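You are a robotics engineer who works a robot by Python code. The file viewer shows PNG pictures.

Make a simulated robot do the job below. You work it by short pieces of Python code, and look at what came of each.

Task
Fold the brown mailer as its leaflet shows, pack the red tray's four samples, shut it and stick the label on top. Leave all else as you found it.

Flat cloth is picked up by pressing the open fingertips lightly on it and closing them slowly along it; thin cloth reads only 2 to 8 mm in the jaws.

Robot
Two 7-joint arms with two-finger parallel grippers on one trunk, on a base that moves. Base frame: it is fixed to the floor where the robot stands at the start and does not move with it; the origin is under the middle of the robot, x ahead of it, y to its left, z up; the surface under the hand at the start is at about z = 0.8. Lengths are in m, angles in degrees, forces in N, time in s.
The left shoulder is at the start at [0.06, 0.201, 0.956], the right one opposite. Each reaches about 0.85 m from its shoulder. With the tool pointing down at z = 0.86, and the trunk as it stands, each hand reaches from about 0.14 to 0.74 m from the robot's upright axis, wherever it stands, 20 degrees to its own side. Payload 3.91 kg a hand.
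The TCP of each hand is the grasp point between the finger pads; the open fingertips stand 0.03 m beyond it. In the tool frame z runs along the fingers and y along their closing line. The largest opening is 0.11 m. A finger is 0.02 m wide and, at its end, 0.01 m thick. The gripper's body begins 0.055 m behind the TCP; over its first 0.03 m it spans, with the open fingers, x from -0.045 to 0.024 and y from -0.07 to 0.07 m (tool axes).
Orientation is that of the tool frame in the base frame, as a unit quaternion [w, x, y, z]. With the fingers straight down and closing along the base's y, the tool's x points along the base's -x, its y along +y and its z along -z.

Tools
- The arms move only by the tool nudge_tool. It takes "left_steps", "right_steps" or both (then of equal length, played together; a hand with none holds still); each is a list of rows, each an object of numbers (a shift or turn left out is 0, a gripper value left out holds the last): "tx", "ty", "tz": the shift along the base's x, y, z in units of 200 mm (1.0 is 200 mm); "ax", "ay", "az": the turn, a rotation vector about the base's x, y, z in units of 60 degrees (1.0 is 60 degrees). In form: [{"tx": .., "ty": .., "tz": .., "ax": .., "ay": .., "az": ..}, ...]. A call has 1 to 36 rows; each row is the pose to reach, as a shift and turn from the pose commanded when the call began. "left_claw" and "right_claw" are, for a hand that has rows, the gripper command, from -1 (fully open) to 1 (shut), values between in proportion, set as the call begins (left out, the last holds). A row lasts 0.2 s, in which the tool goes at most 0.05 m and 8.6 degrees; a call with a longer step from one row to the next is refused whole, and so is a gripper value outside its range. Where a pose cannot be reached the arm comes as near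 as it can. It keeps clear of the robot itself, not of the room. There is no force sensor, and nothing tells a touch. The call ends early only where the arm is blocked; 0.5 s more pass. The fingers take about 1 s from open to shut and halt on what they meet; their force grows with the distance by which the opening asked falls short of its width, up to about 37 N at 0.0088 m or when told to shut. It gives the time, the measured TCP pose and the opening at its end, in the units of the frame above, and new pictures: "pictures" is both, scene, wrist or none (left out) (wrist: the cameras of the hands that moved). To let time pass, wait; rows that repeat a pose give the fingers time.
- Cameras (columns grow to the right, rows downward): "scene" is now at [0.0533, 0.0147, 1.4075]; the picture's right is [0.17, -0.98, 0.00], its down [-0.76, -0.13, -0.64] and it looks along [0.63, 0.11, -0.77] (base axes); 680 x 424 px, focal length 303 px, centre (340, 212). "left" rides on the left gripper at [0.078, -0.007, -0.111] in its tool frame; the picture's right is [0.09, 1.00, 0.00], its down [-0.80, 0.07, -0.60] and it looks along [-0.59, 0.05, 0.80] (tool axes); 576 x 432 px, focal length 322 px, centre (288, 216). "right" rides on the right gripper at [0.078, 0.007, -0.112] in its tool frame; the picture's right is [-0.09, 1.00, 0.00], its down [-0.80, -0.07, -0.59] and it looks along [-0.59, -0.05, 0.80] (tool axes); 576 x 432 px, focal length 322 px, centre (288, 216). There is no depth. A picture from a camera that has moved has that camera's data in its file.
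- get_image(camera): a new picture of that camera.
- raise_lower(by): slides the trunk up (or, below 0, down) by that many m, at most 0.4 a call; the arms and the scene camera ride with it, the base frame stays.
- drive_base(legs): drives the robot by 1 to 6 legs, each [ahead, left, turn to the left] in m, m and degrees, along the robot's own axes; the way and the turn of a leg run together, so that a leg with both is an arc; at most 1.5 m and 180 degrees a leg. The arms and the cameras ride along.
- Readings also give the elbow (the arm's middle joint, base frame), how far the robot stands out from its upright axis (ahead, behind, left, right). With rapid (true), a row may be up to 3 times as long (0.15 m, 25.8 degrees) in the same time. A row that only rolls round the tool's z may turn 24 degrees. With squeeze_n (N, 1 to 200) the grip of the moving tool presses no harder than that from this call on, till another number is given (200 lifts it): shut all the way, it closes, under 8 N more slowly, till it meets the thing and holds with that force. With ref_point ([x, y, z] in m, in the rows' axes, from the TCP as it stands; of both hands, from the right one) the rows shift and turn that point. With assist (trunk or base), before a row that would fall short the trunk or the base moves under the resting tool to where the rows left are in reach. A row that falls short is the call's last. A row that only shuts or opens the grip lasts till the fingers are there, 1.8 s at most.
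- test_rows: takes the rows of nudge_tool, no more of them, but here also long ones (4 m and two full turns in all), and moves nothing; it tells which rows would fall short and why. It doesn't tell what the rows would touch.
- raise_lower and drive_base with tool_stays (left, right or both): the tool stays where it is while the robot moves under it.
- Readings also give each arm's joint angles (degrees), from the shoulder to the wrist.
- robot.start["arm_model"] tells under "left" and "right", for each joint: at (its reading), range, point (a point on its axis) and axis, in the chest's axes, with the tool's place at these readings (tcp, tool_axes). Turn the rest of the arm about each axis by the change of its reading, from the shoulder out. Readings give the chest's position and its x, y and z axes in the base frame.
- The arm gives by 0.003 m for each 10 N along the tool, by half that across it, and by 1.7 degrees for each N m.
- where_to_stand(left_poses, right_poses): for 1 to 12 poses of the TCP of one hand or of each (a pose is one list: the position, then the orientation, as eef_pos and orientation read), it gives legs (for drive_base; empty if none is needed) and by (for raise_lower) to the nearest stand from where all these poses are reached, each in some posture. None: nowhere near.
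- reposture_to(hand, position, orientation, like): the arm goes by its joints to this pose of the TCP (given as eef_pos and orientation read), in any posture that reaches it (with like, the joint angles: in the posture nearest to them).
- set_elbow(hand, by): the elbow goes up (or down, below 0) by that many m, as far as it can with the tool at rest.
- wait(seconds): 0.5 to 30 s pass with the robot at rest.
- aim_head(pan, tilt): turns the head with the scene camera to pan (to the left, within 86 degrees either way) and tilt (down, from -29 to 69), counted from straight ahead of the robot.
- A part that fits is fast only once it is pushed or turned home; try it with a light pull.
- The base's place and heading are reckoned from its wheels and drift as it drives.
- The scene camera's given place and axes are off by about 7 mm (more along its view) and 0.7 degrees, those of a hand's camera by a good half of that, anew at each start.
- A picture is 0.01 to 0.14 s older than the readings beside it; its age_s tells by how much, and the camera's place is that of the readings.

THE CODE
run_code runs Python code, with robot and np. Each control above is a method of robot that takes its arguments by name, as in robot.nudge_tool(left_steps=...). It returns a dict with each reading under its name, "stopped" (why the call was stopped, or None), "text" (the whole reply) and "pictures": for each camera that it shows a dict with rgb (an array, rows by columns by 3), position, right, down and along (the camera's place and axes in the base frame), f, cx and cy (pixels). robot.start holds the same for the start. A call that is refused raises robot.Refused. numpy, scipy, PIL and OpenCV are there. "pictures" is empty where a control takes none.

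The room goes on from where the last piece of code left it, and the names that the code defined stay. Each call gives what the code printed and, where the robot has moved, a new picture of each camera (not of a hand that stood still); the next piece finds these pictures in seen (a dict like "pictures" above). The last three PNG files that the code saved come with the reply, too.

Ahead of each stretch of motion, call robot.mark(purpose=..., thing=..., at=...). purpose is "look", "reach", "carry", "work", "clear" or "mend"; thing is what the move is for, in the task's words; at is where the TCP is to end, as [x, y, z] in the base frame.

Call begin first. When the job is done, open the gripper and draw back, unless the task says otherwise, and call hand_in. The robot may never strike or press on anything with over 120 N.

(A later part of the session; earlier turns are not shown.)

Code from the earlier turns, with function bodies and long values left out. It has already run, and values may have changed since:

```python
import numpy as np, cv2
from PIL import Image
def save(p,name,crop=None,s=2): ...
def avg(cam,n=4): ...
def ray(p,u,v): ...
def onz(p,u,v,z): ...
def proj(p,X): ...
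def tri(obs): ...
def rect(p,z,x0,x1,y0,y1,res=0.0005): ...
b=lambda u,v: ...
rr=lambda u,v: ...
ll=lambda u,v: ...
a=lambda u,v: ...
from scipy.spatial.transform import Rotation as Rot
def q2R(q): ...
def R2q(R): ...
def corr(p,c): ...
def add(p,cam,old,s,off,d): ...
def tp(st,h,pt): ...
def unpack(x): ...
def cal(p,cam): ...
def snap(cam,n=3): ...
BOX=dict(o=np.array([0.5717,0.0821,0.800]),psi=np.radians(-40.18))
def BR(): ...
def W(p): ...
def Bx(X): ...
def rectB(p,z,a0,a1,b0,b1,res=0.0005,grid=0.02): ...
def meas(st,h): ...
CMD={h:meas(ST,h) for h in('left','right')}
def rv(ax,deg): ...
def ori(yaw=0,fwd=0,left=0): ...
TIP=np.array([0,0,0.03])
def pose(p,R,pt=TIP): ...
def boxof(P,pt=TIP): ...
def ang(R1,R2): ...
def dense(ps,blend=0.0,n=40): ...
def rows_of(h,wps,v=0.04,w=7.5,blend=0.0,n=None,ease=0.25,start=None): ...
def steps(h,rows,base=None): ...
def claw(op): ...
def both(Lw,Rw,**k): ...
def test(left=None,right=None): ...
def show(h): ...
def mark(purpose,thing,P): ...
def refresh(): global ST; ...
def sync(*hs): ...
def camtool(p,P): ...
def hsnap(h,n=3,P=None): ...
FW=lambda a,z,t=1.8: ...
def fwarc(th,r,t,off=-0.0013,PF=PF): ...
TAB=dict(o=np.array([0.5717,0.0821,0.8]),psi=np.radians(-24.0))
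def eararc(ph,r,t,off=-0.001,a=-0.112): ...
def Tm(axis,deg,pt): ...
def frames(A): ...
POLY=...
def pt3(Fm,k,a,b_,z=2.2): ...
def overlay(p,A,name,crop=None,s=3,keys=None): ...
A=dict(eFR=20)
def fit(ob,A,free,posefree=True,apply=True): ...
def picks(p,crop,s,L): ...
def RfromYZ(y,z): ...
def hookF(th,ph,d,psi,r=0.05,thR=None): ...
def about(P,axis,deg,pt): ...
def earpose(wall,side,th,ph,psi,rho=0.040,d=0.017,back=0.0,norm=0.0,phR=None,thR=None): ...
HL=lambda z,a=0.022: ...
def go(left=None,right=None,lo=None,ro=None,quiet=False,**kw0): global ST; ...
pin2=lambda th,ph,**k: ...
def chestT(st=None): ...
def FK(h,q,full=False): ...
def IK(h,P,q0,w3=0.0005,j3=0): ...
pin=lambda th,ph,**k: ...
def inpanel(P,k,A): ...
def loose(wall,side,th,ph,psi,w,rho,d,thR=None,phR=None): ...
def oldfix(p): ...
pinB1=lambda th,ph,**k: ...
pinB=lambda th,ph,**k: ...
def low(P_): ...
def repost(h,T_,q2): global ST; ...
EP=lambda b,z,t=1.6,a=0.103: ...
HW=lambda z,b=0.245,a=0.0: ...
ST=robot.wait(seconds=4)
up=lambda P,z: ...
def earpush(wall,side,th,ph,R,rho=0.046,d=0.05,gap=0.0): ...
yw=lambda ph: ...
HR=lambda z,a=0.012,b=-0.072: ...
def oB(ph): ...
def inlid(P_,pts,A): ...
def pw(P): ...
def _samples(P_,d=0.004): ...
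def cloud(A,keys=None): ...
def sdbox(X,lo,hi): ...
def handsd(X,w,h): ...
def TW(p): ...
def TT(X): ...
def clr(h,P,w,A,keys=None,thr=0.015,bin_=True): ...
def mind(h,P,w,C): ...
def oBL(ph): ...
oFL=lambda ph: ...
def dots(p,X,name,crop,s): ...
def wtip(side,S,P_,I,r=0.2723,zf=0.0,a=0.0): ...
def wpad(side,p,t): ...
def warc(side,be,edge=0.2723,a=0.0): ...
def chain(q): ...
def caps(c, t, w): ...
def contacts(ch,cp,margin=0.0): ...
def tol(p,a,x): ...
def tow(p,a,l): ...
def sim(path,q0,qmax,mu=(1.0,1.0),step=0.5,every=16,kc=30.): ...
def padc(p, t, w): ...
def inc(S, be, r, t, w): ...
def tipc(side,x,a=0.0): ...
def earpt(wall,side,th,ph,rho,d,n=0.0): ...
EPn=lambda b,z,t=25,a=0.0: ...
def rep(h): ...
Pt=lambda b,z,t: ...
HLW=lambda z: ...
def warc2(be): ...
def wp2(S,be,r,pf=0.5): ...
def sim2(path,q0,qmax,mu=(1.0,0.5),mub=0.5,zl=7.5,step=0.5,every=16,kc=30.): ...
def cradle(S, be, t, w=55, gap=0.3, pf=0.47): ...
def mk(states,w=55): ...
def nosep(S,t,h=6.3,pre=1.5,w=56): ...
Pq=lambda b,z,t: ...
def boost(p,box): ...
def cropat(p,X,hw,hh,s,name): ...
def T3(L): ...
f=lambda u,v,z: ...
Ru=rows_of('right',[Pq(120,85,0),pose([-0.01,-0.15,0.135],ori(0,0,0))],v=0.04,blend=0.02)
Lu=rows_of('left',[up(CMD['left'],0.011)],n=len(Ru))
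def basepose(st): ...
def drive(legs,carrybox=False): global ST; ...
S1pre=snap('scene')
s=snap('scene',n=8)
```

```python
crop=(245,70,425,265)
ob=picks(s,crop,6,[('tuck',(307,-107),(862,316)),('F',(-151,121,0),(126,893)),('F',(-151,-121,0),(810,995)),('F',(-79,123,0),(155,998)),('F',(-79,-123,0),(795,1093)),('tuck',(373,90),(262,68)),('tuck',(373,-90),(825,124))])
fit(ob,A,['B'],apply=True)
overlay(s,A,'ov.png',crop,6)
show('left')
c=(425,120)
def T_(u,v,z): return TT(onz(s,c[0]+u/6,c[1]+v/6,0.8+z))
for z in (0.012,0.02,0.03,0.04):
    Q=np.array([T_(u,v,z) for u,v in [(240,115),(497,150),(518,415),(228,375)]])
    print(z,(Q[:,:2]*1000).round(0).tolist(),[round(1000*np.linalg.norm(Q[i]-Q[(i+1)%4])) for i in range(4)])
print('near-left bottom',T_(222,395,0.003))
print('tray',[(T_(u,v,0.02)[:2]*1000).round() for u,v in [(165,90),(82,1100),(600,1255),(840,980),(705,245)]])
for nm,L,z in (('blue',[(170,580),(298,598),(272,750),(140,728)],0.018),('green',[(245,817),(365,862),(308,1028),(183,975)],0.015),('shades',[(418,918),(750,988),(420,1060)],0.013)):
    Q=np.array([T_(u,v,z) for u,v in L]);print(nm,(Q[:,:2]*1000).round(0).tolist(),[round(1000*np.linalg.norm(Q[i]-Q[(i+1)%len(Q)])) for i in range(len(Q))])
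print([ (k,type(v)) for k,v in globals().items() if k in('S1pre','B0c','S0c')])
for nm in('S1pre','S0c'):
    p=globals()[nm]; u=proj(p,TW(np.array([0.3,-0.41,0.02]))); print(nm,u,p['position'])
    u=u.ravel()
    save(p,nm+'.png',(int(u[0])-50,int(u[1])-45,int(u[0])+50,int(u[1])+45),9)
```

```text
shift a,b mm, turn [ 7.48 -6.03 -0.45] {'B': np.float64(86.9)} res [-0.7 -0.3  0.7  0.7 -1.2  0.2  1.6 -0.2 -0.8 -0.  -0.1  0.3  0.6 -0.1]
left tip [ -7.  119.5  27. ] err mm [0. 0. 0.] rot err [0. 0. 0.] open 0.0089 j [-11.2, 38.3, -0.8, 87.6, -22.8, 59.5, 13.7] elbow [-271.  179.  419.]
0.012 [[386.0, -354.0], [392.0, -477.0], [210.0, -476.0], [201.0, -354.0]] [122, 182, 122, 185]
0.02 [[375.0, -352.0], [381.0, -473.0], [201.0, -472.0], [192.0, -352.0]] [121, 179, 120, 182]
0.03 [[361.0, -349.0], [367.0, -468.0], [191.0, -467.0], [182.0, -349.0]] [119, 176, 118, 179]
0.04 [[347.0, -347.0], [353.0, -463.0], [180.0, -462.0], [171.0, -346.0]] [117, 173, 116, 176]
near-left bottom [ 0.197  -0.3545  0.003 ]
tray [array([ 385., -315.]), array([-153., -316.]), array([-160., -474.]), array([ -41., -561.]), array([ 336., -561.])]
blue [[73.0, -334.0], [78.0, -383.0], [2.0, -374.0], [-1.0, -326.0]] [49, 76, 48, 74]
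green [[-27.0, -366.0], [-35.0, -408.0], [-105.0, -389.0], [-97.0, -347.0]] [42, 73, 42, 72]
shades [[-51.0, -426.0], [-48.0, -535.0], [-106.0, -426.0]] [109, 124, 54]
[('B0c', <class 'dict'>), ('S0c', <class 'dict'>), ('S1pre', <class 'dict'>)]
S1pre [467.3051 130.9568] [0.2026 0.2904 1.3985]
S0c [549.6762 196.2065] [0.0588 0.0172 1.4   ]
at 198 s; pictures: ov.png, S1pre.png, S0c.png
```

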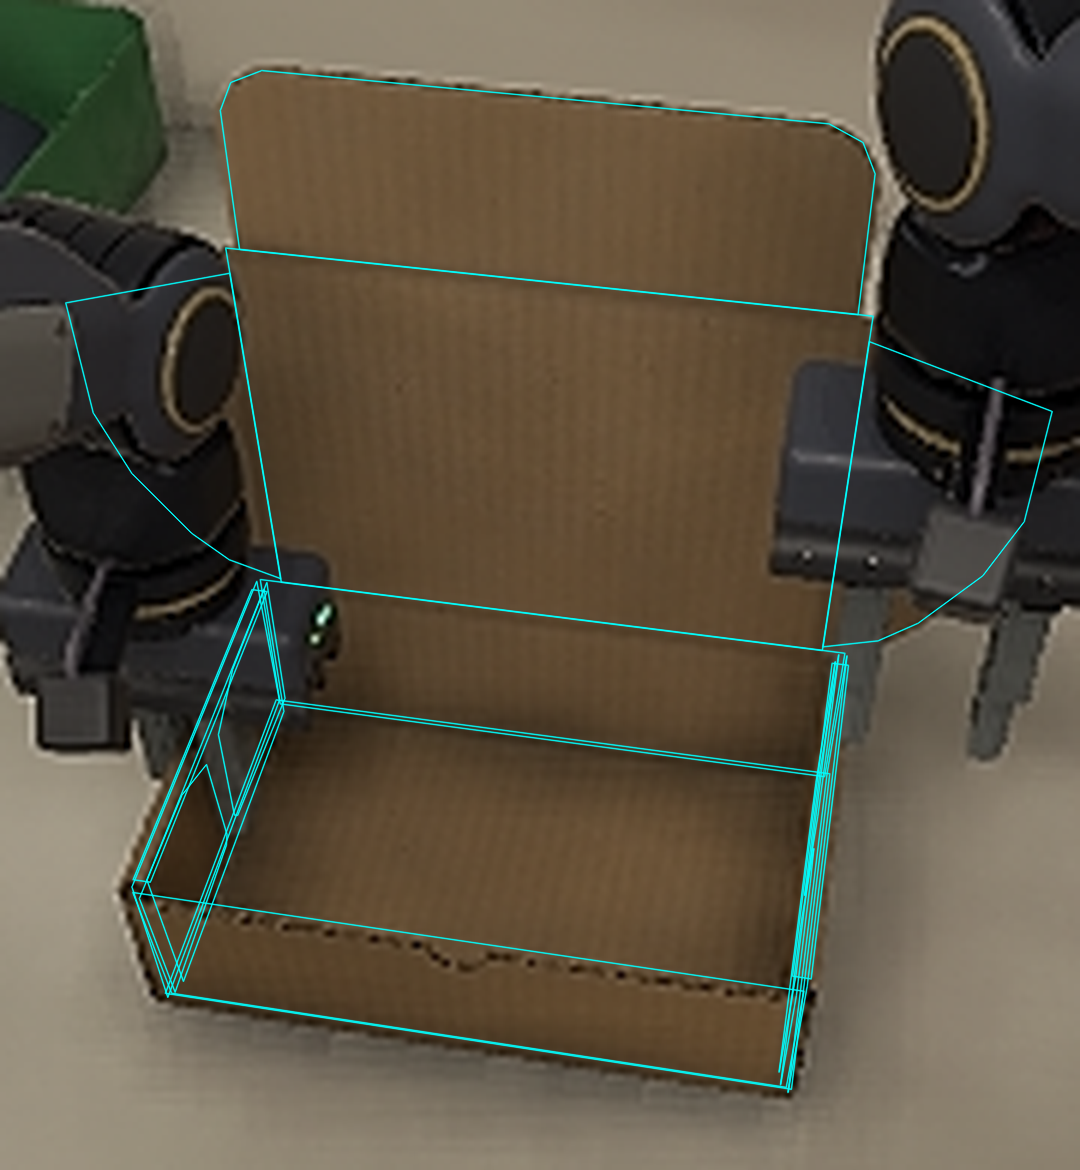

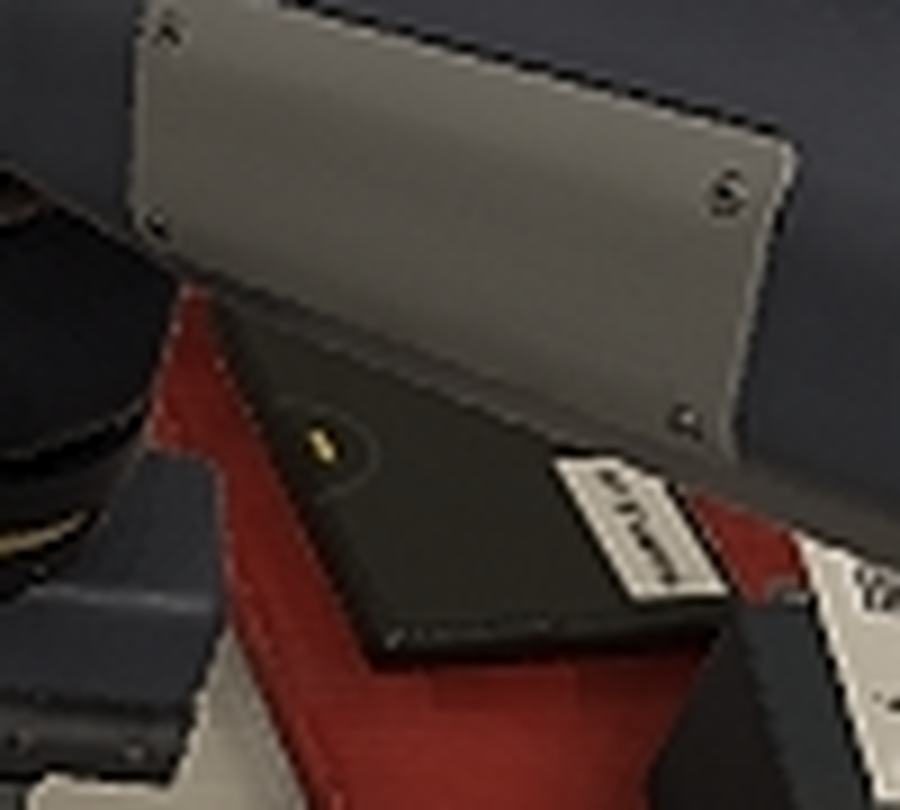

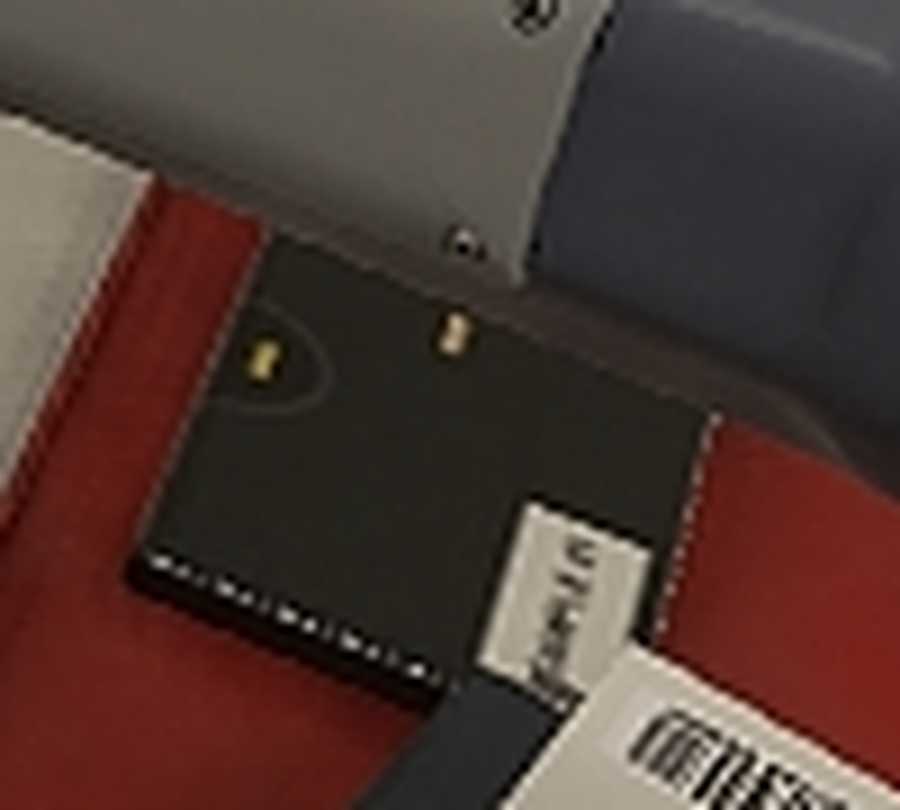

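```python
print('bottom',T_(332,710,0.003),T_(648,835,0.003))
for z in(0.07,0.076,0.082,0.088):
    print(z,[(T_(u,v,z)[:2]*1000).round().tolist() for u,v in[(403,603),(752,730),(785,520),(448,405)]],'label',[(T_(u,v,z)[:2]*1000).round().tolist() for u,v in[(475,568),(703,647),(738,436),(527,366)]])
print('box in T',TT(BOX['o']),np.degrees(BOX['psi']-TAB['psi']))
print(ST['robot x, y, heading'],ST['stands out'],ST['trunk travel left (down, up)'])
print(robot.start['arm_model']['right'])
```

```text
bottom [ 0.0382 -0.401   0.003 ] [ 0.0127 -0.5131  0.003 ]
0.07 [[41.0, -402.0], [17.0, -515.0], [119.0, -540.0], [146.0, -422.0]] label [[65.0, -428.0], [49.0, -503.0], [159.0, -528.0], [176.0, -453.0]]
0.076 [[36.0, -400.0], [12.0, -512.0], [113.0, -536.0], [140.0, -419.0]] label [[59.0, -425.0], [44.0, -500.0], [152.0, -525.0], [170.0, -450.0]]
0.082 [[31.0, -397.0], [7.0, -508.0], [107.0, -532.0], [133.0, -416.0]] label [[54.0, -422.0], [39.0, -496.0], [146.0, -521.0], [163.0, -447.0]]
0.088 [[25.0, -395.0], [2.0, -504.0], [101.0, -528.0], [127.0, -414.0]] label [[48.0, -420.0], [33.0, -493.0], [139.0, -517.0], [156.0, -444.0]]
box in T [ 0.0064 -0.0461  0.    ] 5.485000820709429
[0.055, 0.0881, -9.3] [0.568, 0.287, 0.321, 0.318] [-0.401, 0.189]
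{'at': [-23.04, 25.95, 5.06, 92.43, -20.91, 72.53, 36.02], 'range': [[-129.0, 129.0], [-84.0, 118.0], [-147.0, 147.0], [2.0, 152.0], [-164.0, 164.0], [-115.0, 115.0], [-172.0, 172.0]], 'point': [[0.0585, -0.1465, -0.1509], [0.0582, -0.2018, 0.0003], [0.0988, -0.2168, 0.0919], [0.1937, -0.2517, 0.3059], [0.2708, -0.1957, 0.2761], [0.4347, -0.0767, 0.213], [0.4349, -0.0767, 0.143]], 'axis': [[0.0018, 0.3433, -0.9393], [-0.392, 0.8643, 0.3151], [0.4009, -0.1478, 0.9041], [-0.4636, 0.8185, 0.3394], [0.7725, 0.561, -0.2977], [-0.588, 0.8089, -0.0015], [0.003, 0.0003, -1.0]], 'slides': [False, False, False, False, False, False, False], 'tcp': [0.4353, -0.0766, 0.008], 'tool_axes': [[-1.0, 0.0001, -0.003], [0.0001, 1.0, 0.0003], [0.003, 0.0003, -1.0]]}
at 198 s; pictures: none, as the robot has not moved
```

```python
def TR(): return Rot.from_rotvec([0,0,TAB['psi']]).as_matrix()
def poseT(p,R,pt=TIP):
    Rw=TR()@R; return (TW(p)-Rw@np.array(pt,float),Rw)
def tipT(P,pt=TIP): return TT(P[0]+P[1]@np.array(pt,float))
def quadpts(c4,z,n=12):
    c4=np.array(c4,float);u=np.linspace(0,1,n)
    return np.array([[*( (1-i)*((1-j)*c4[0]+j*c4[1])+i*((1-j)*c4[3]+j*c4[2])),z] for i in u for j in u])
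DC=[(0.037,-0.400),(0.013,-0.512),(0.114,-0.537),(0.141,-0.419)]
LC=[(0.060,-0.425),(0.045,-0.500),(0.153,-0.525),(0.171,-0.450)]
DISP=TW(np.vstack([quadpts(DC,z) for z in (0.02,0.04,0.06,0.076)]+[quadpts(LC,0.077)]))
P1=poseT([0.165,-0.400,0.135],ori(-90,6,0))
Pm=poseT([0.02,-0.32,0.15],ori(-35,3,0))
Rr=rows_of('right',[Pm,P1],blend=0.06)
Lr=rows_of('left',[up(CMD['left'],-0.0055)],n=4)
test(Lr+[Lr[-1]]*(len(Rr)-len(Lr)),Rr)
for P in Rr: print((tipT(P)*1000).round(),clr('right',P,0.034,A,thr=0.04),round(mind('right',P,0.034,DISP)*1000))
```

```text
every row is in reach
[   9. -205.  137.] [] 180
[  11. -218.  139.] [] 168
[  12. -235.  141.] [] 153
[  14. -255.  143.] [] 136
[  16. -276.  145.] [] 119
[  20. -296.  147.] [] 105
[  29. -314.  148.] [] 94
[  41. -328.  147.] [] 84
[  57. -340.  146.] [] 78
[  75. -350.  144.] [] 73
[  94. -361.  142.] [] 69
[ 113. -371.  140.] [] 66
[ 130. -381.  139.] [] 62
[ 144. -389.  137.] [] 60
[ 156. -395.  136.] [] 58
[ 165. -400.  135.] [] 57
at 198 s; pictures: scene
```

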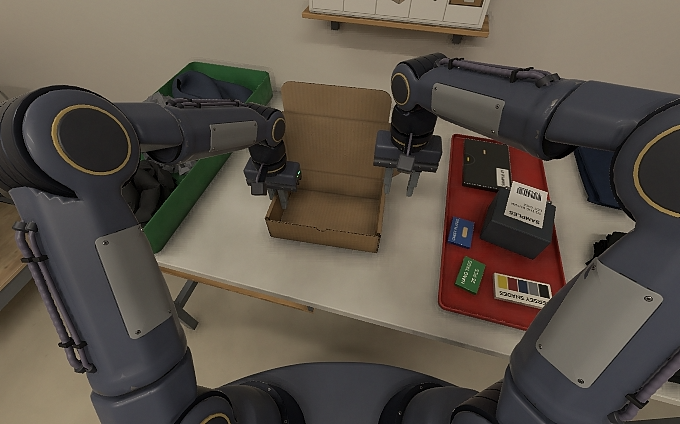

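```python
mark('reach','shirt sample in the red tray',P1)
go(Lr,Rr)
h1=hsnap('right',5); save(h1,'h1.png',None,2)
im=Image.fromarray(np.clip((h1['rgb']/255.)**0.6*255,0,255).astype(np.uint8)).resize((1152,864),Image.LANCZOS); im.save('h1g.png')
```

```text
t 202.1 rows 16
left tip [ -5.6 120.2  23.1] err mm [1.4 0.7 1.6] rot err [-0.1 -0.4 -0. ] open 0.0089 j [-11.0, 38.5, -0.8, 88.2, -22.8, 58.5, 13.7] elbow [-273.  184.  418.]
right tip [ 123.8 -367.   134.2] err mm [-0.3  0.5 -0.8] rot err [-0.4  0.3  0.3] open 0.0337 j [-7.0, 32.9, -24.6, 66.3, -7.3, 72.6, 92.5] elbow [-208. -346.  431.]
at 202 s; pictures: scene, right, left, h1.png, h1g.png
```

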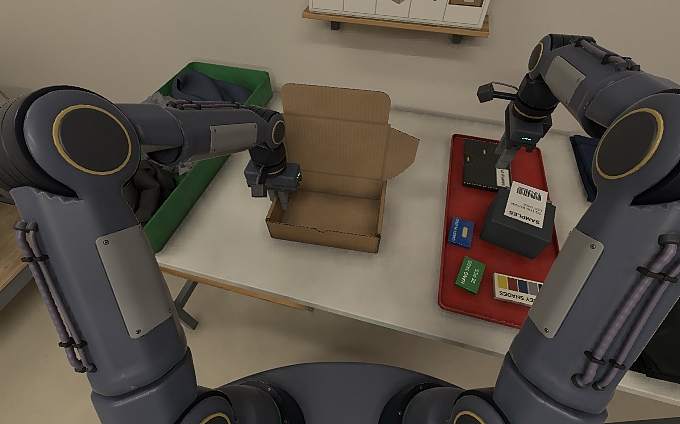

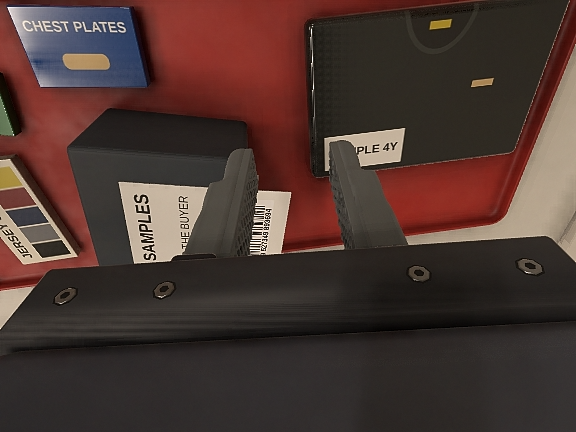

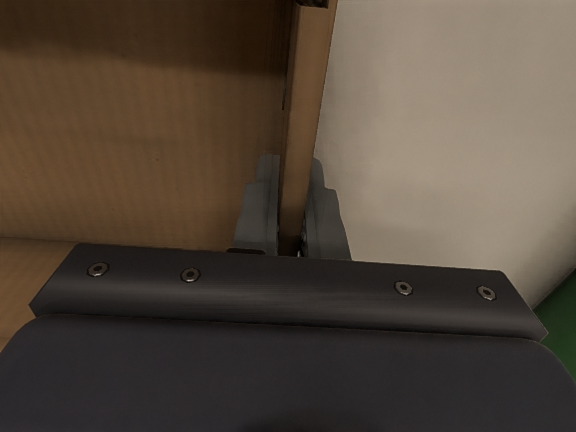

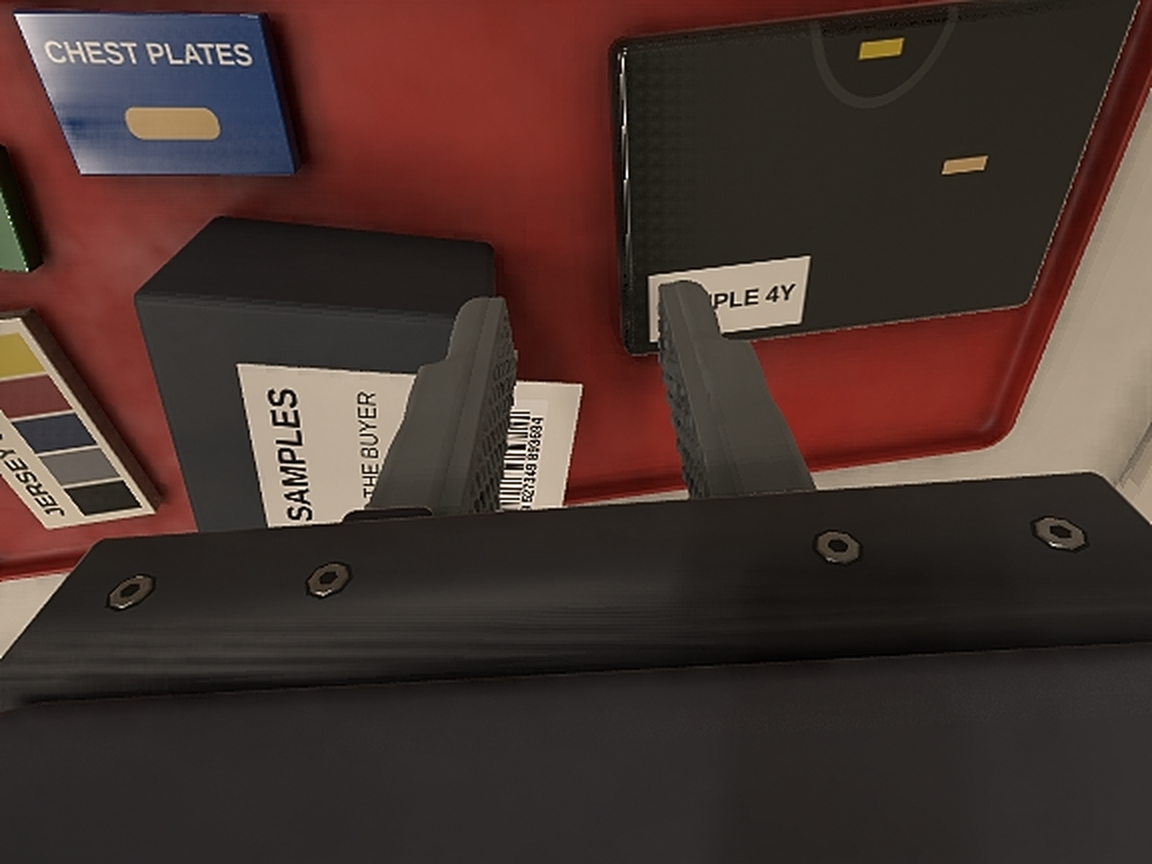

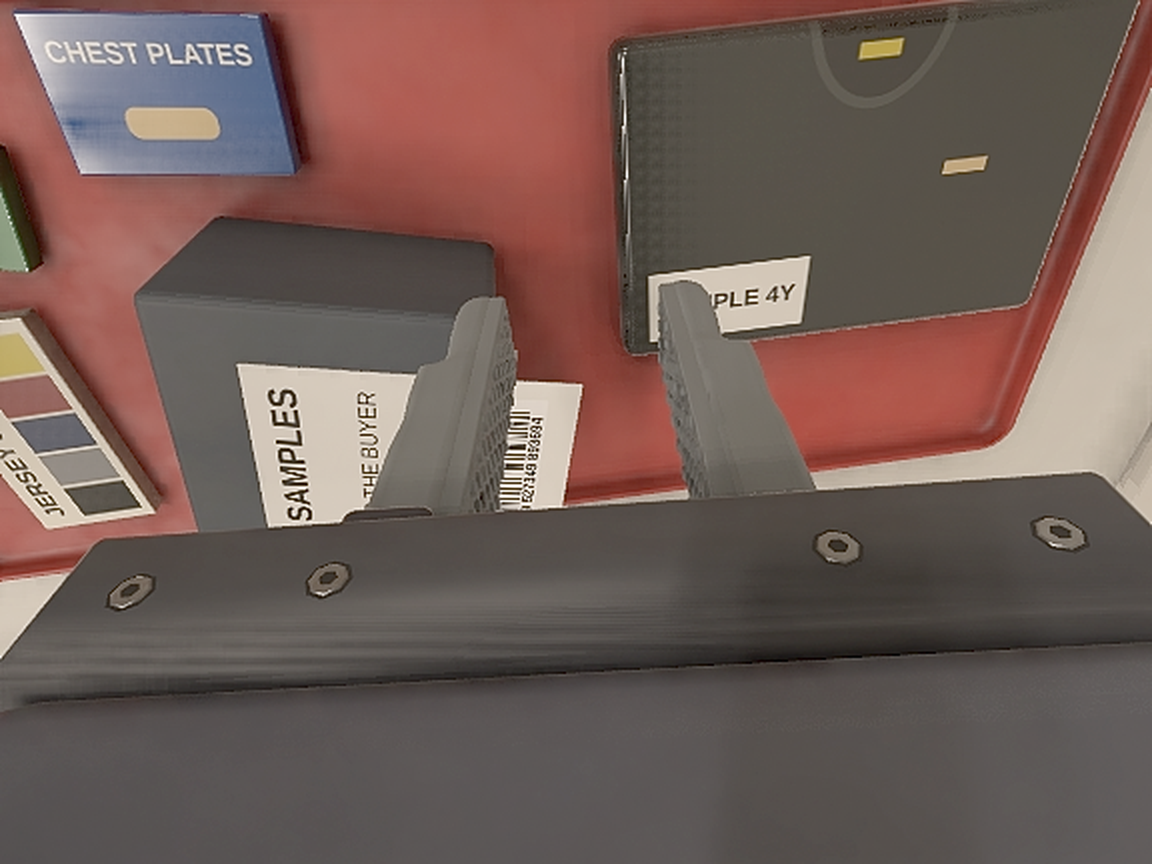

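```python
s2=snap('scene',n=8)
save(s2,'a.png',(440,125,560,250),9)
def gam(p,name,crop,s,g=0.55):
    im=Image.fromarray(np.clip((p['rgb']/255.)**g*255,0,255).astype(np.uint8)).crop(crop).resize((int((crop[2]-crop[0])*s),int((crop[3]-crop[1])*s)),Image.LANCZOS); im.save(name)
gam(h1,'b.png',(290,0,576,240),4.5)
gam(h1,'c.png',(0,0,300,270),4)
sc=lambda u,v:(s,425+u/6,120+v/6)
hc=lambda u,v:(h1,u/2,v/2)
for nm,a_,b_ in [('tag',(259,235),(881,48)),('plate',(357,191),(965,165)),('lab1',(428,287),(810,256)),('lab2',(500,297),(802,322)),('blueplate',(238,673),(172,123)),('blue c',(272,750),(80,174)),('blue c2',(298,598),(294,172)),('label nl',(475,568),(236,364)),('label fl',(527,366),(583,384)),('disp',(403,603),(136,297))]:
    r=tri([sc(*a_),hc(*b_)]); print(nm,r if not isinstance(r,tuple) else ((TT(r[0])*1000).round(1),r[1]))
```

```text
tag (array([ 283.4, -363.8,   23.3]), [array([0.6, 0.2]), array([ 1., -3.])])
plate (array([ 322.3, -405.9,   27.6]), [array([0.6, 0. ]), array([ 0.3, -2.1])])
lab1 (array([ 267.1, -436.4,   25.1]), [array([ 0.5, -0. ]), array([-0.1, -1.4])])
lab2 (array([ 266.9, -465.9,   26.9]), [array([ 0.3, -0.1]), array([-0.2, -0.9])])
blueplate (array([  38. , -364.1,   13.5]), [array([0.7, 0.2]), array([-0.6, -2.6])])
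blue c (array([   2.7, -375.9,   17.8]), [array([0.8, 0.1]), array([-0.7, -2.4])])
blue c2 (array([  75.1, -383. ,   21.1]), [array([0.5, 0.1]), array([-0.3, -1.6])])
label nl (array([  56.5, -424.8,   79.4]), [array([ 0.6, -0. ]), array([-0.4, -1.7])])
label fl (array([ 166.3, -448.9,   79.6]), [array([ 0.5, -0.1]), array([-0.3, -1.4])])
disp (array([  35.7, -400.4,   76.5]), [array([0.4, 0. ]), array([-0.4, -1.4])])
at 202 s; pictures: a.png, b.png, c.png
```

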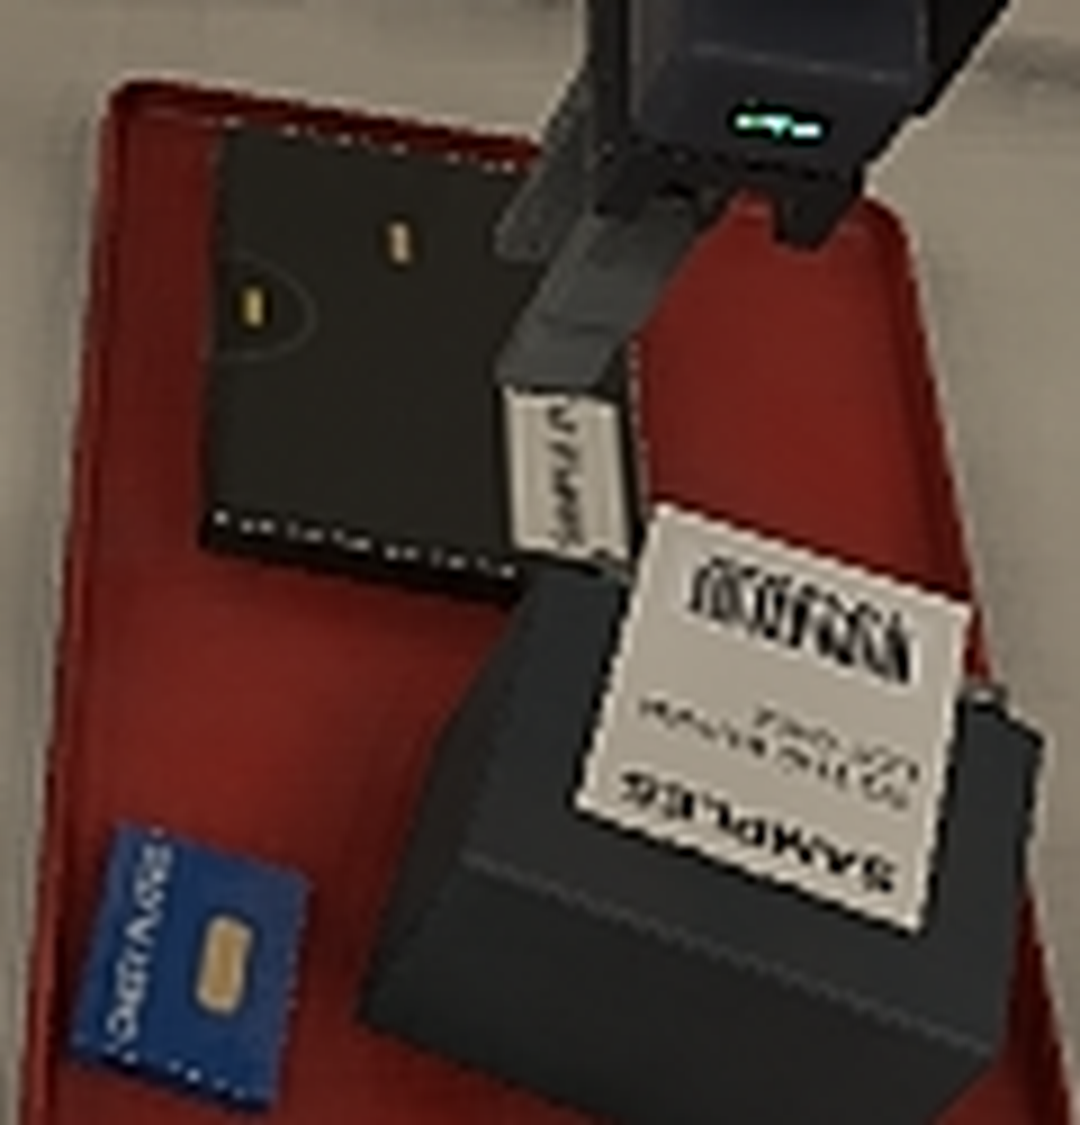

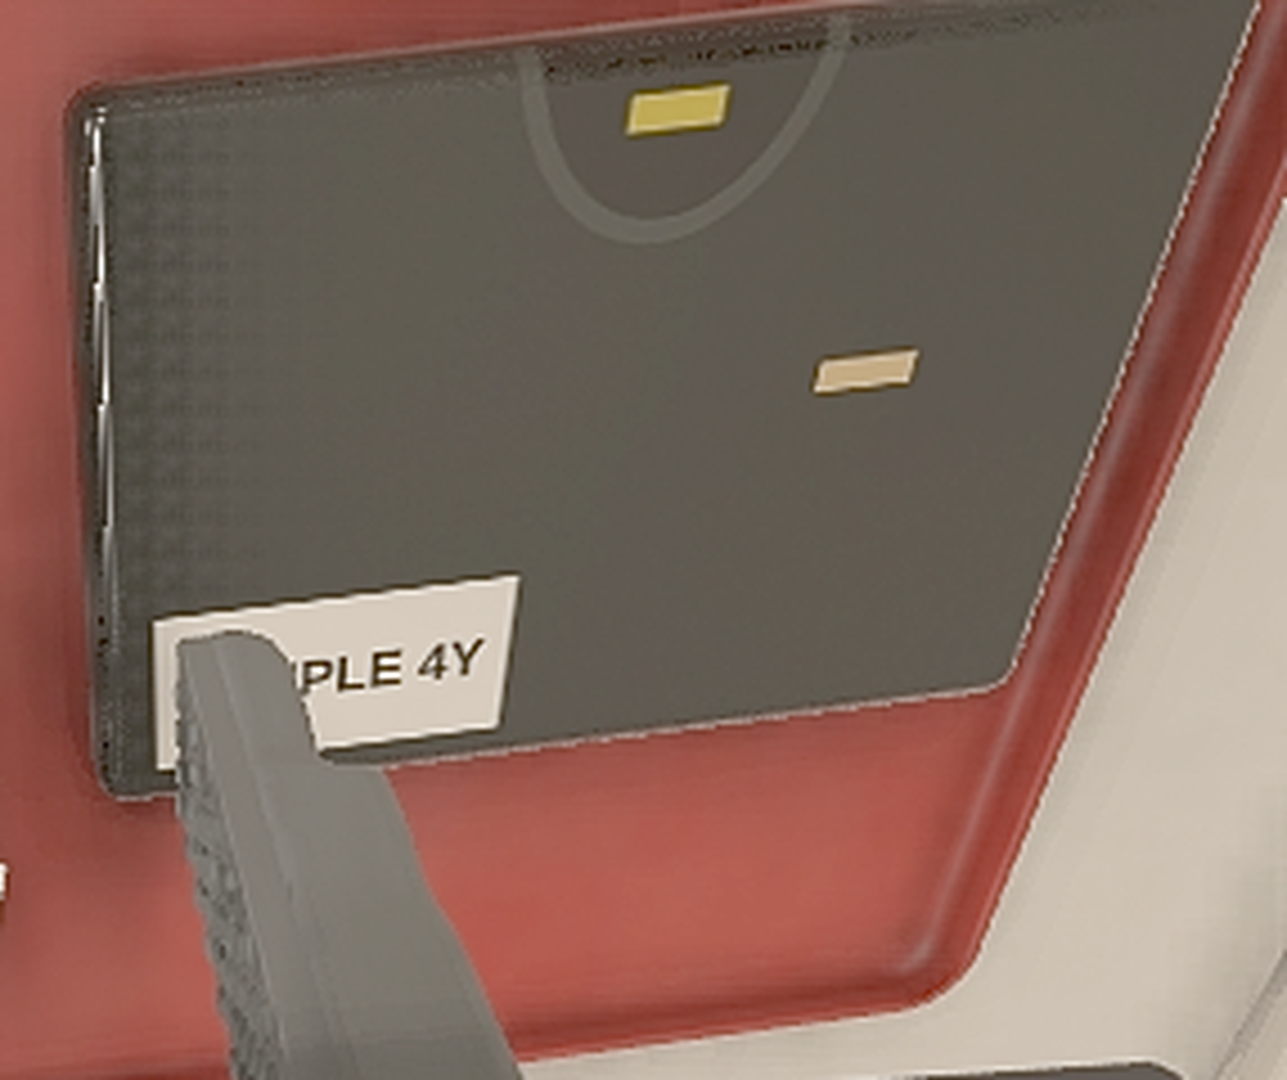

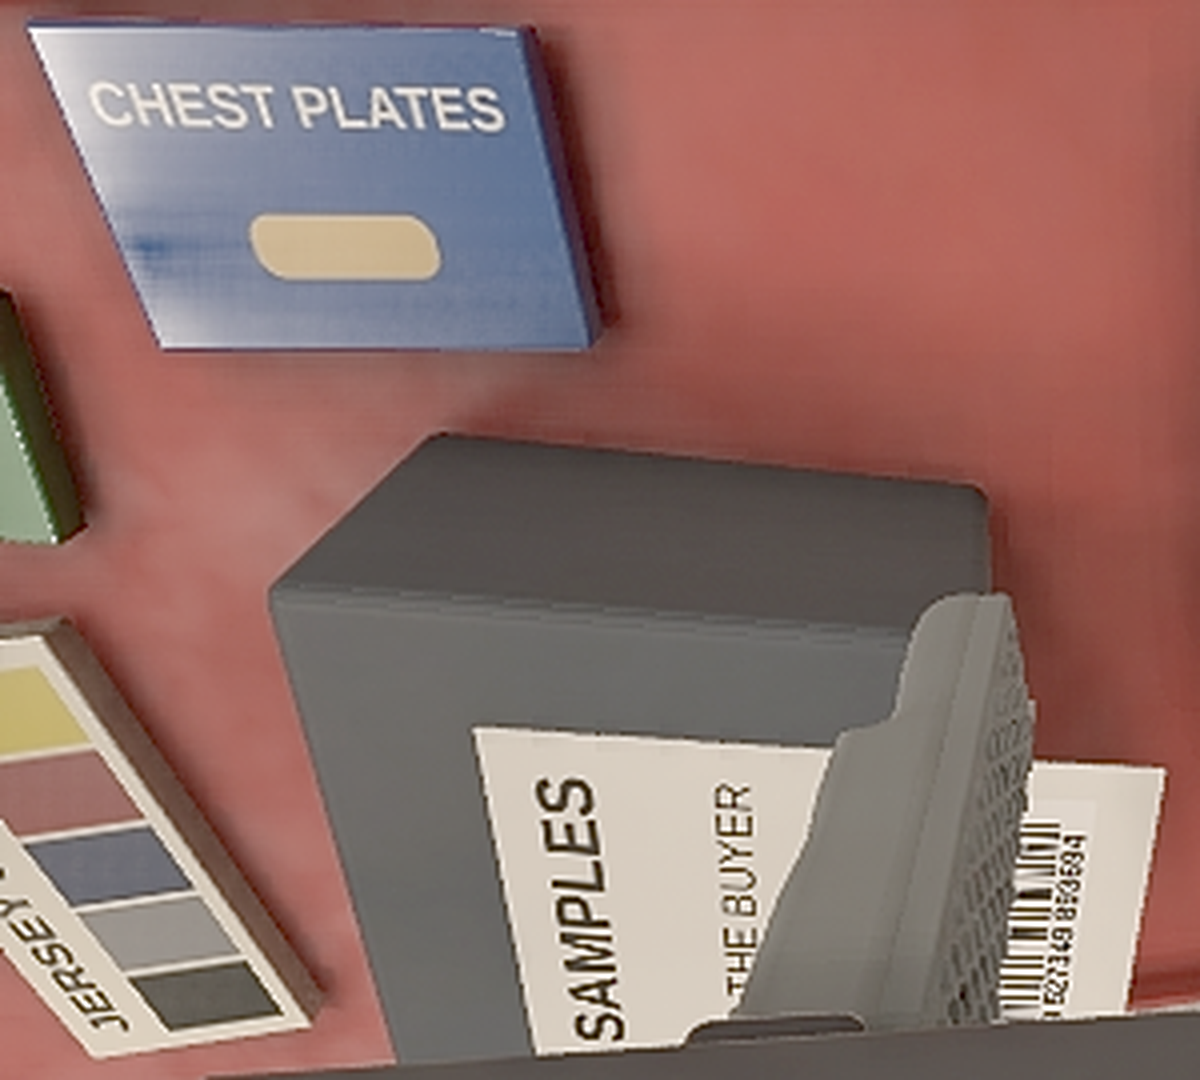

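```python
def H_(p,u,v,z): return (TT(onz(p,u,v,0.8+z))*1000).round(1)
cb=lambda u,v:(290+u/4.5,v/4.5)
for z in(0.021,0.025):
    print(z,'NL',H_(h1,*cb(95,108),z),'NR',H_(h1,*cb(112,795),z),'FR',H_(h1,*cb(1012,680),z),'far edge',H_(h1,*cb(1255,10),z))
print('near bottom edge',H_(h1,*cb(65,130),0.006),H_(h1,*cb(95,740),0.006))
for z in(0.004,0.008): print('rim base',z,H_(h1,*cb(935,930),z),H_(h1,*cb(1075,570),z),H_(h1,*cb(1245,120),z))
for z in(0.015,0.02,0.025): print('rim top out',z,H_(h1,*cb(980,945),z),H_(h1,*cb(1280,210),z))
ca=lambda u,v:(440+u/9,125+v/9)
for z in(0.015,0.02,0.025): print('scene rim top out',z,H_(s2,*ca(150,80),z),H_(s2,*ca(520,142),z),H_(s2,*ca(860,192),z))
print('scene rim base',H_(s2,*ca(180,118),0.004),H_(s2,*ca(840,232),0.004))
print('scene slab near bottom',H_(s2,*ca(205,547),0.004),H_(s2,*ca(500,598),0.004),'top',H_(s2,*ca(220,517),0.024),H_(s2,*ca(505,570),0.024))
print('disp bottom',H_(h1,435/4,433/4,0.004),H_(h1,985/4,487/4,0.004))
print(tipT(meas(ST,'right')))
```

```text
0.021 NL [ 193.6 -357.3   21. ] NR [ 192.2 -475.    21. ] FR [ 376.1 -474.7   21. ] far edge [ 375.1 -361.3   21. ]
0.025 NL [ 193.  -356.8   25. ] NR [ 191.6 -472.6   25. ] FR [ 372.6 -472.4   25. ] far edge [ 371.5 -360.8   25. ]
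near bottom edge [ 191.1 -361.6    6. ] [ 191.5 -470.5    6. ]
rim base 0.004 [ 395.7 -552.     4. ] [ 396.3 -460.7    4. ] [ 396. -380.    4.]
rim base 0.008 [ 392.  -548.6    8. ] [ 392.7 -458.7    8. ] [ 392.3 -379.2    8. ]
rim top out 0.015 [ 398.6 -549.1   15. ] [ 398.8 -392.5   15. ]
rim top out 0.02 [ 393.8 -544.7   20. ] [ 394.  -391.2   20. ]
rim top out 0.025 [ 389.  -540.3   25. ] [ 389.2 -390.    25. ]
scene rim top out 0.015 [ 400.2 -328.7   15. ] [ 399.6 -447.6   15. ] [ 402.6 -552.7   15. ]
scene rim top out 0.02 [ 393.2 -327.5   20. ] [ 392.6 -445.4   20. ] [ 395.6 -549.6   20. ]
scene rim top out 0.025 [ 386.2 -326.3   25. ] [ 385.6 -443.2   25. ] [ 388.6 -546.5   25. ]
scene rim base [ 397.5 -341.9    4. ] [ 395.2 -551.1    4. ]
scene slab near bottom [ 196.7 -356.4    4. ] [ 198.9 -439.4    4. ] top [ 189.2 -354.6   24. ] [ 189.6 -432.8   24. ]
disp bottom [  35.4 -400.9    4. ] [ 139.1 -424.4    4. ]
[ 0.1647 -0.3996  0.1342]
at 202 s; pictures: none, as the robot has not moved
```

```python
DC=[(0.0355,-0.400),(0.011,-0.512),(0.114,-0.537),(0.141,-0.422)]
LC=[(0.057,-0.425),(0.043,-0.500),(0.151,-0.524),(0.168,-0.449)]
DISP=TW(np.vstack([quadpts(DC,z,24) for z in np.arange(0.006,0.079,0.006)]+[quadpts(LC,0.080,20)]))
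wS=0.038; bS=-0.394
Q=np.array([0,wS/2+0.005,0.025])
P2=poseT([0.180,bS,0.0205],ori(-90,3,0),Q)
Pm=poseT([0.180,bS,0.07],ori(-90,3,0),Q)
Rr=rows_of('right',[Pm,P2],v=0.03,blend=0.03)
test(None,Rr)
for P in Rr: print((tipT(P)*1000).round(),{k:round(v.min()*1000) for k,v in handsd((DISP-P[0])@P[1],wS,'right').items()})
```

```text
every row is in reach
[ 163. -398.  117.] {'fing': 38, 'body': 115, 'cam': 186, 'wrist': 183}
[ 159. -396.   89.] {'fing': 16, 'body': 89, 'cam': 163, 'wrist': 156}
[ 157. -395.   61.] {'fing': 14, 'body': 62, 'cam': 141, 'wrist': 129}
[ 156. -394.   32.] {'fing': 14, 'body': 34, 'cam': 120, 'wrist': 101}
[ 156. -394.   14.] {'fing': 13, 'body': 15, 'cam': 108, 'wrist': 83}
at 202 s; pictures: scene
```

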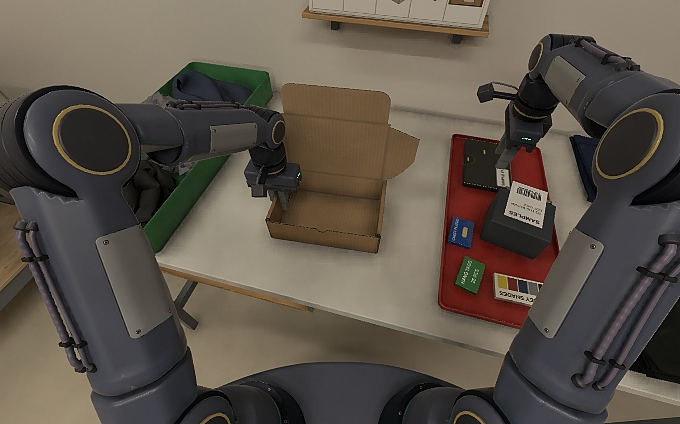

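```python
mark('reach','shirt sample in the red tray',P2)
go(None,Rr,ro=wS)
h2=hsnap('right',5); gam(h2,'h2.png',(0,0,576,300),2.4)
print(tipT(meas(ST,'right')))
```

```text
t 203.7 rows 5
left tip [ -5.6 120.2  23.1] err mm [1.4 0.7 1.6] rot err [-0.1 -0.4 -0. ] open 0.0089 j [-10.9, 38.5, -0.8, 88.2, -22.7, 58.5, 13.7] elbow [-270.  181.  419.]
right tip [ 116.9 -359.1   13.1] err mm [ 1.   1.5 -1.1] rot err [-0.   0.   0.2] open 0.0376 j [-2.8, 40.7, -23.9, 75.8, -4.9, 57.6, 92.0] elbow [-171. -344.  402.]
[ 0.1571 -0.3924  0.0131]
at 204 s; pictures: scene, right, h2.png
```

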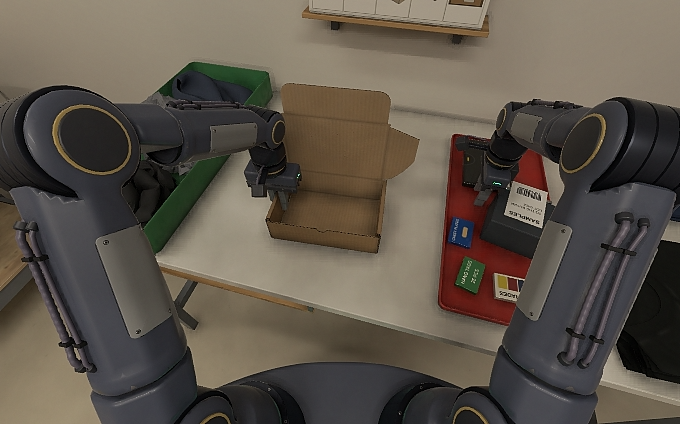

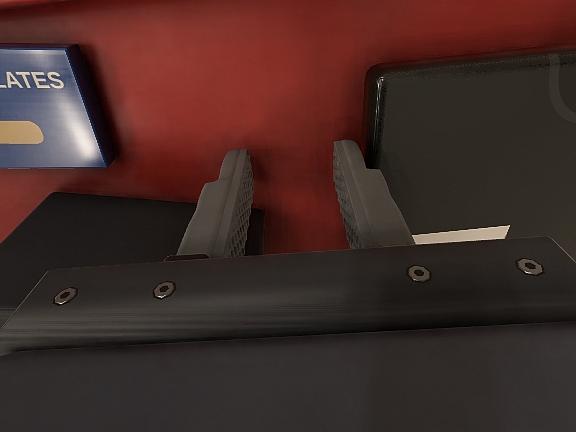

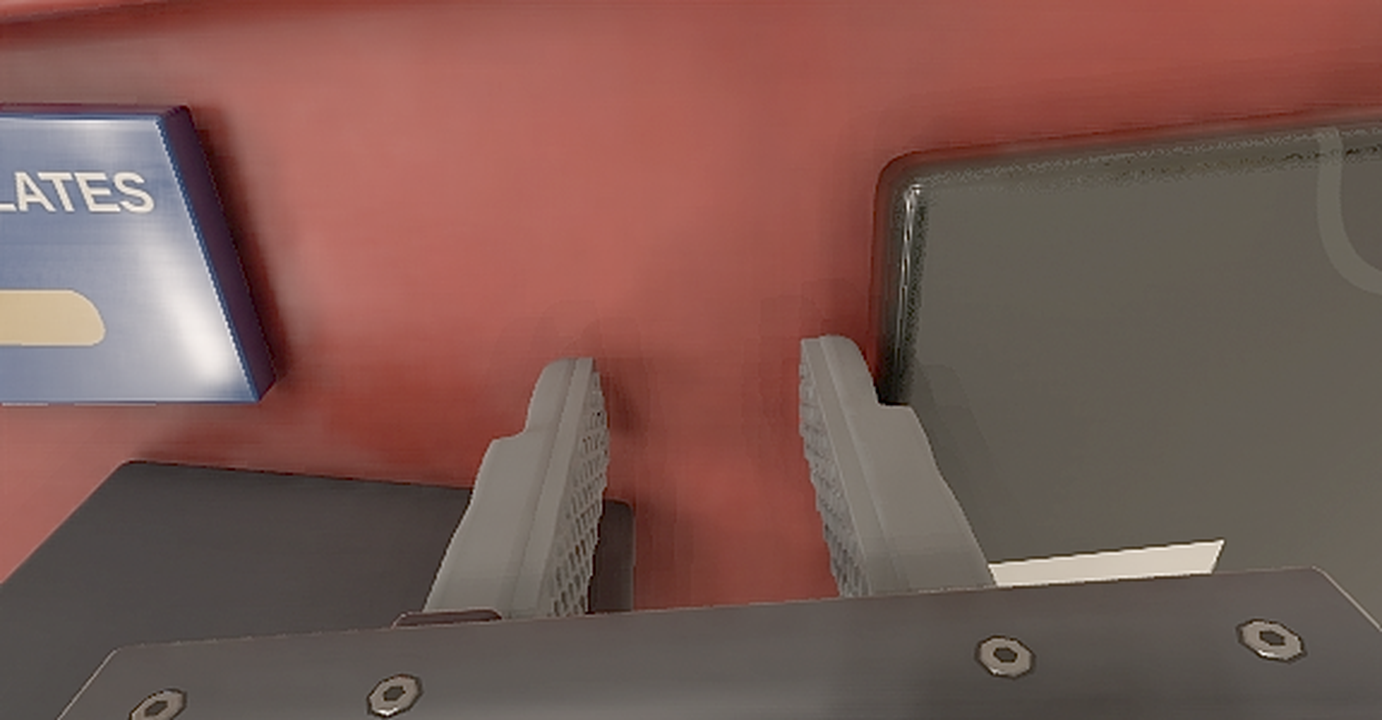

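```python
g2=lambda u,v:(h2,u/2.4,v/2.4)
g1b=lambda u,v:(h1,*cb(u,v)); g1c=lambda u,v:(h1,u/4,v/4)
for nm,a_,b_ in [('lab1',g1b(521,574),g2(1225,540)),('slab corner',g1b(95,118),g2(916,190)),('blue top fr',g1c(590,348),g2(258,401)),('blue bot fr',g1c(606,330),g2(276,380)),('blue top fl',g1c(520,33),g2(160,120)),('blue bot fl',g1c(536,28),g2(187,107)),('disp bot nl',g1c(437,433),g2(126,462)),('disp bot fl',g1c(985,488),g2(630,502)),('plate',g1c(442,262),g2(106,330))]:
    r=tri([a_,b_]); print(nm,(TT(r[0])*1000).round(1),r[1])
for z in(0.004,0.008,0.012): print(z,H_(h2,874/2.4,250/2.4,z),H_(h2,876/2.4,350/2.4,z),'left edge',H_(h2,1000/2.4,143/2.4,z),H_(h2,1350/2.4,116/2.4,z))
print('top',H_(h2,922/2.4,200/2.4,0.024),H_(h2,918/2.4,350/2.4,0.024))
# finger profile in the tool frame, on its camera-side face x=+10 mm
Pm_=meas(ST,'right')
def ontool(p,P,u,v,x=0.01):
    d=p['along']+p['right']*(u-p['cx'])/p['f']+p['down']*(v-p['cy'])/p['f']
    o=(p['position']-P[0])@P[1];d=d@P[1];return ((o+d*(x-o[0])/d[0])*1000).round(1)
for uv in[(803,340),(838,336),(860,352),(876,400),(910,407),(995,590),(592,358),(555,360),(535,385),(526,432),(492,440)]: print(uv,ontool(h2,Pm_,uv[0]/2.4,uv[1]/2.4))
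```

```text
lab1 [ 272.  -440.8   17. ] [array([ 0.3, -0.3]), array([-0.5,  0.3])]
slab corner [ 195.2 -359.    13.3] [array([ 0.6, -0.9]), array([-1.3,  1.4])]
blue top fr [  70.2 -387.7    6.9] [array([-0.7, -0.5]), array([1.1, 0.7])]
blue bot fr [  72.4 -386.     1.6] [array([-0.7, -0.5]), array([1.1, 0.7])]
blue top fl [  76.7 -337.9    9.4] [array([-0.6, -1.1]), array([1.3, 1.7])]
blue bot fl [  76.6 -337.7   -0.3] [array([-0.7, -1.3]), array([1.4, 2. ])]
disp bot nl [  34.5 -400.8    2.1] [array([-0.9, -0.7]), array([1.4, 0.9])]
disp bot fl [ 138.5 -426.8   -2.2] [array([-0.2,  0. ]), array([ 0.3, -0. ])]
plate [  50.5 -370.     8.8] [array([-0.8, -0.8]), array([1.4, 1.1])]
0.004 [ 191.6 -371.     4. ] [ 193.2 -391.3    4. ] left edge [ 212.7 -354.7    4. ] [ 274.4 -356.2    4. ]
0.008 [ 190.6 -369.7    8. ] [ 192.1 -389.4    8. ] left edge [ 211.1 -353.8    8. ] [ 271.  -355.3    8. ]
0.012 [ 189.5 -368.3   12. ] [ 191.  -387.5   12. ] left edge [ 209.4 -352.8   12. ] [ 267.6 -354.3   12. ]
top [ 193.4 -357.2   24. ] [ 195.1 -382.5   24. ]
(803, 340) [10.  19.4 28.6]
(838, 336) [10.  25.8 29.1]
(860, 352) [10.  28.5 21.6]
(876, 400) [10.  27.9  3.9]
(910, 407) [10.  32.5  0.9]
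(995, 590) [ 10.   32.2 -41.1]
(592, 358) [ 10.  -19.8  28.6]
(555, 360) [ 10.  -26.8  29.1]
(535, 385) [ 10.  -29.1  19.3]
(526, 432) [ 10.  -27.9   2.7]
(492, 440) [ 10.  -33.1   1. ]
at 204 s; pictures: none, as the robot has not moved
```

```python
Q=np.array([0,wS/2+0.005,0.025])
Pa=poseT([0.184,bS-0.001,0.0163],ori(-90,3,0),Q)
Pb=poseT([0.2095,bS-0.001,0.0163],ori(-90,3,0),Q)
mark('work','shirt sample: slide it to the tray rim',Pb)
go(None,rows_of('right',[Pa,Pb],v=0.007,blend=0.002))
print('Q',tipT(meas(ST,'right'),Q),tipT(CMD['right'],Q))
h3=hsnap('right',5); gam(h3,'h3.png',(0,0,576,300),2.4)
s3=snap('scene',n=6); save(s3,'s3.png',(425,120,590,335),5)
```

```text
t 205.3 rows 6
left tip [ -6.1 120.   23.1] err mm [0.9 0.5 1.6] rot err [-0.2 -0.3 -0. ] open 0.0089 j [-10.9, 38.6, -0.8, 88.0, -22.7, 58.5, 13.7] elbow [-274.  181.  418.]
right tip [ 141.8 -365.6   10.3] err mm [-3.4 -1.2  0.3] rot err [-0.1  0.5  0.2] open 0.0369 j [-0.7, 45.2, -23.2, 67.6, -3.7, 61.6, 91.0] elbow [-153. -341.  381.]
Q [ 0.2063 -0.3964  0.0164] [ 0.2095 -0.395   0.0163]
at 205 s; pictures: scene, right, h3.png, s3.png
```

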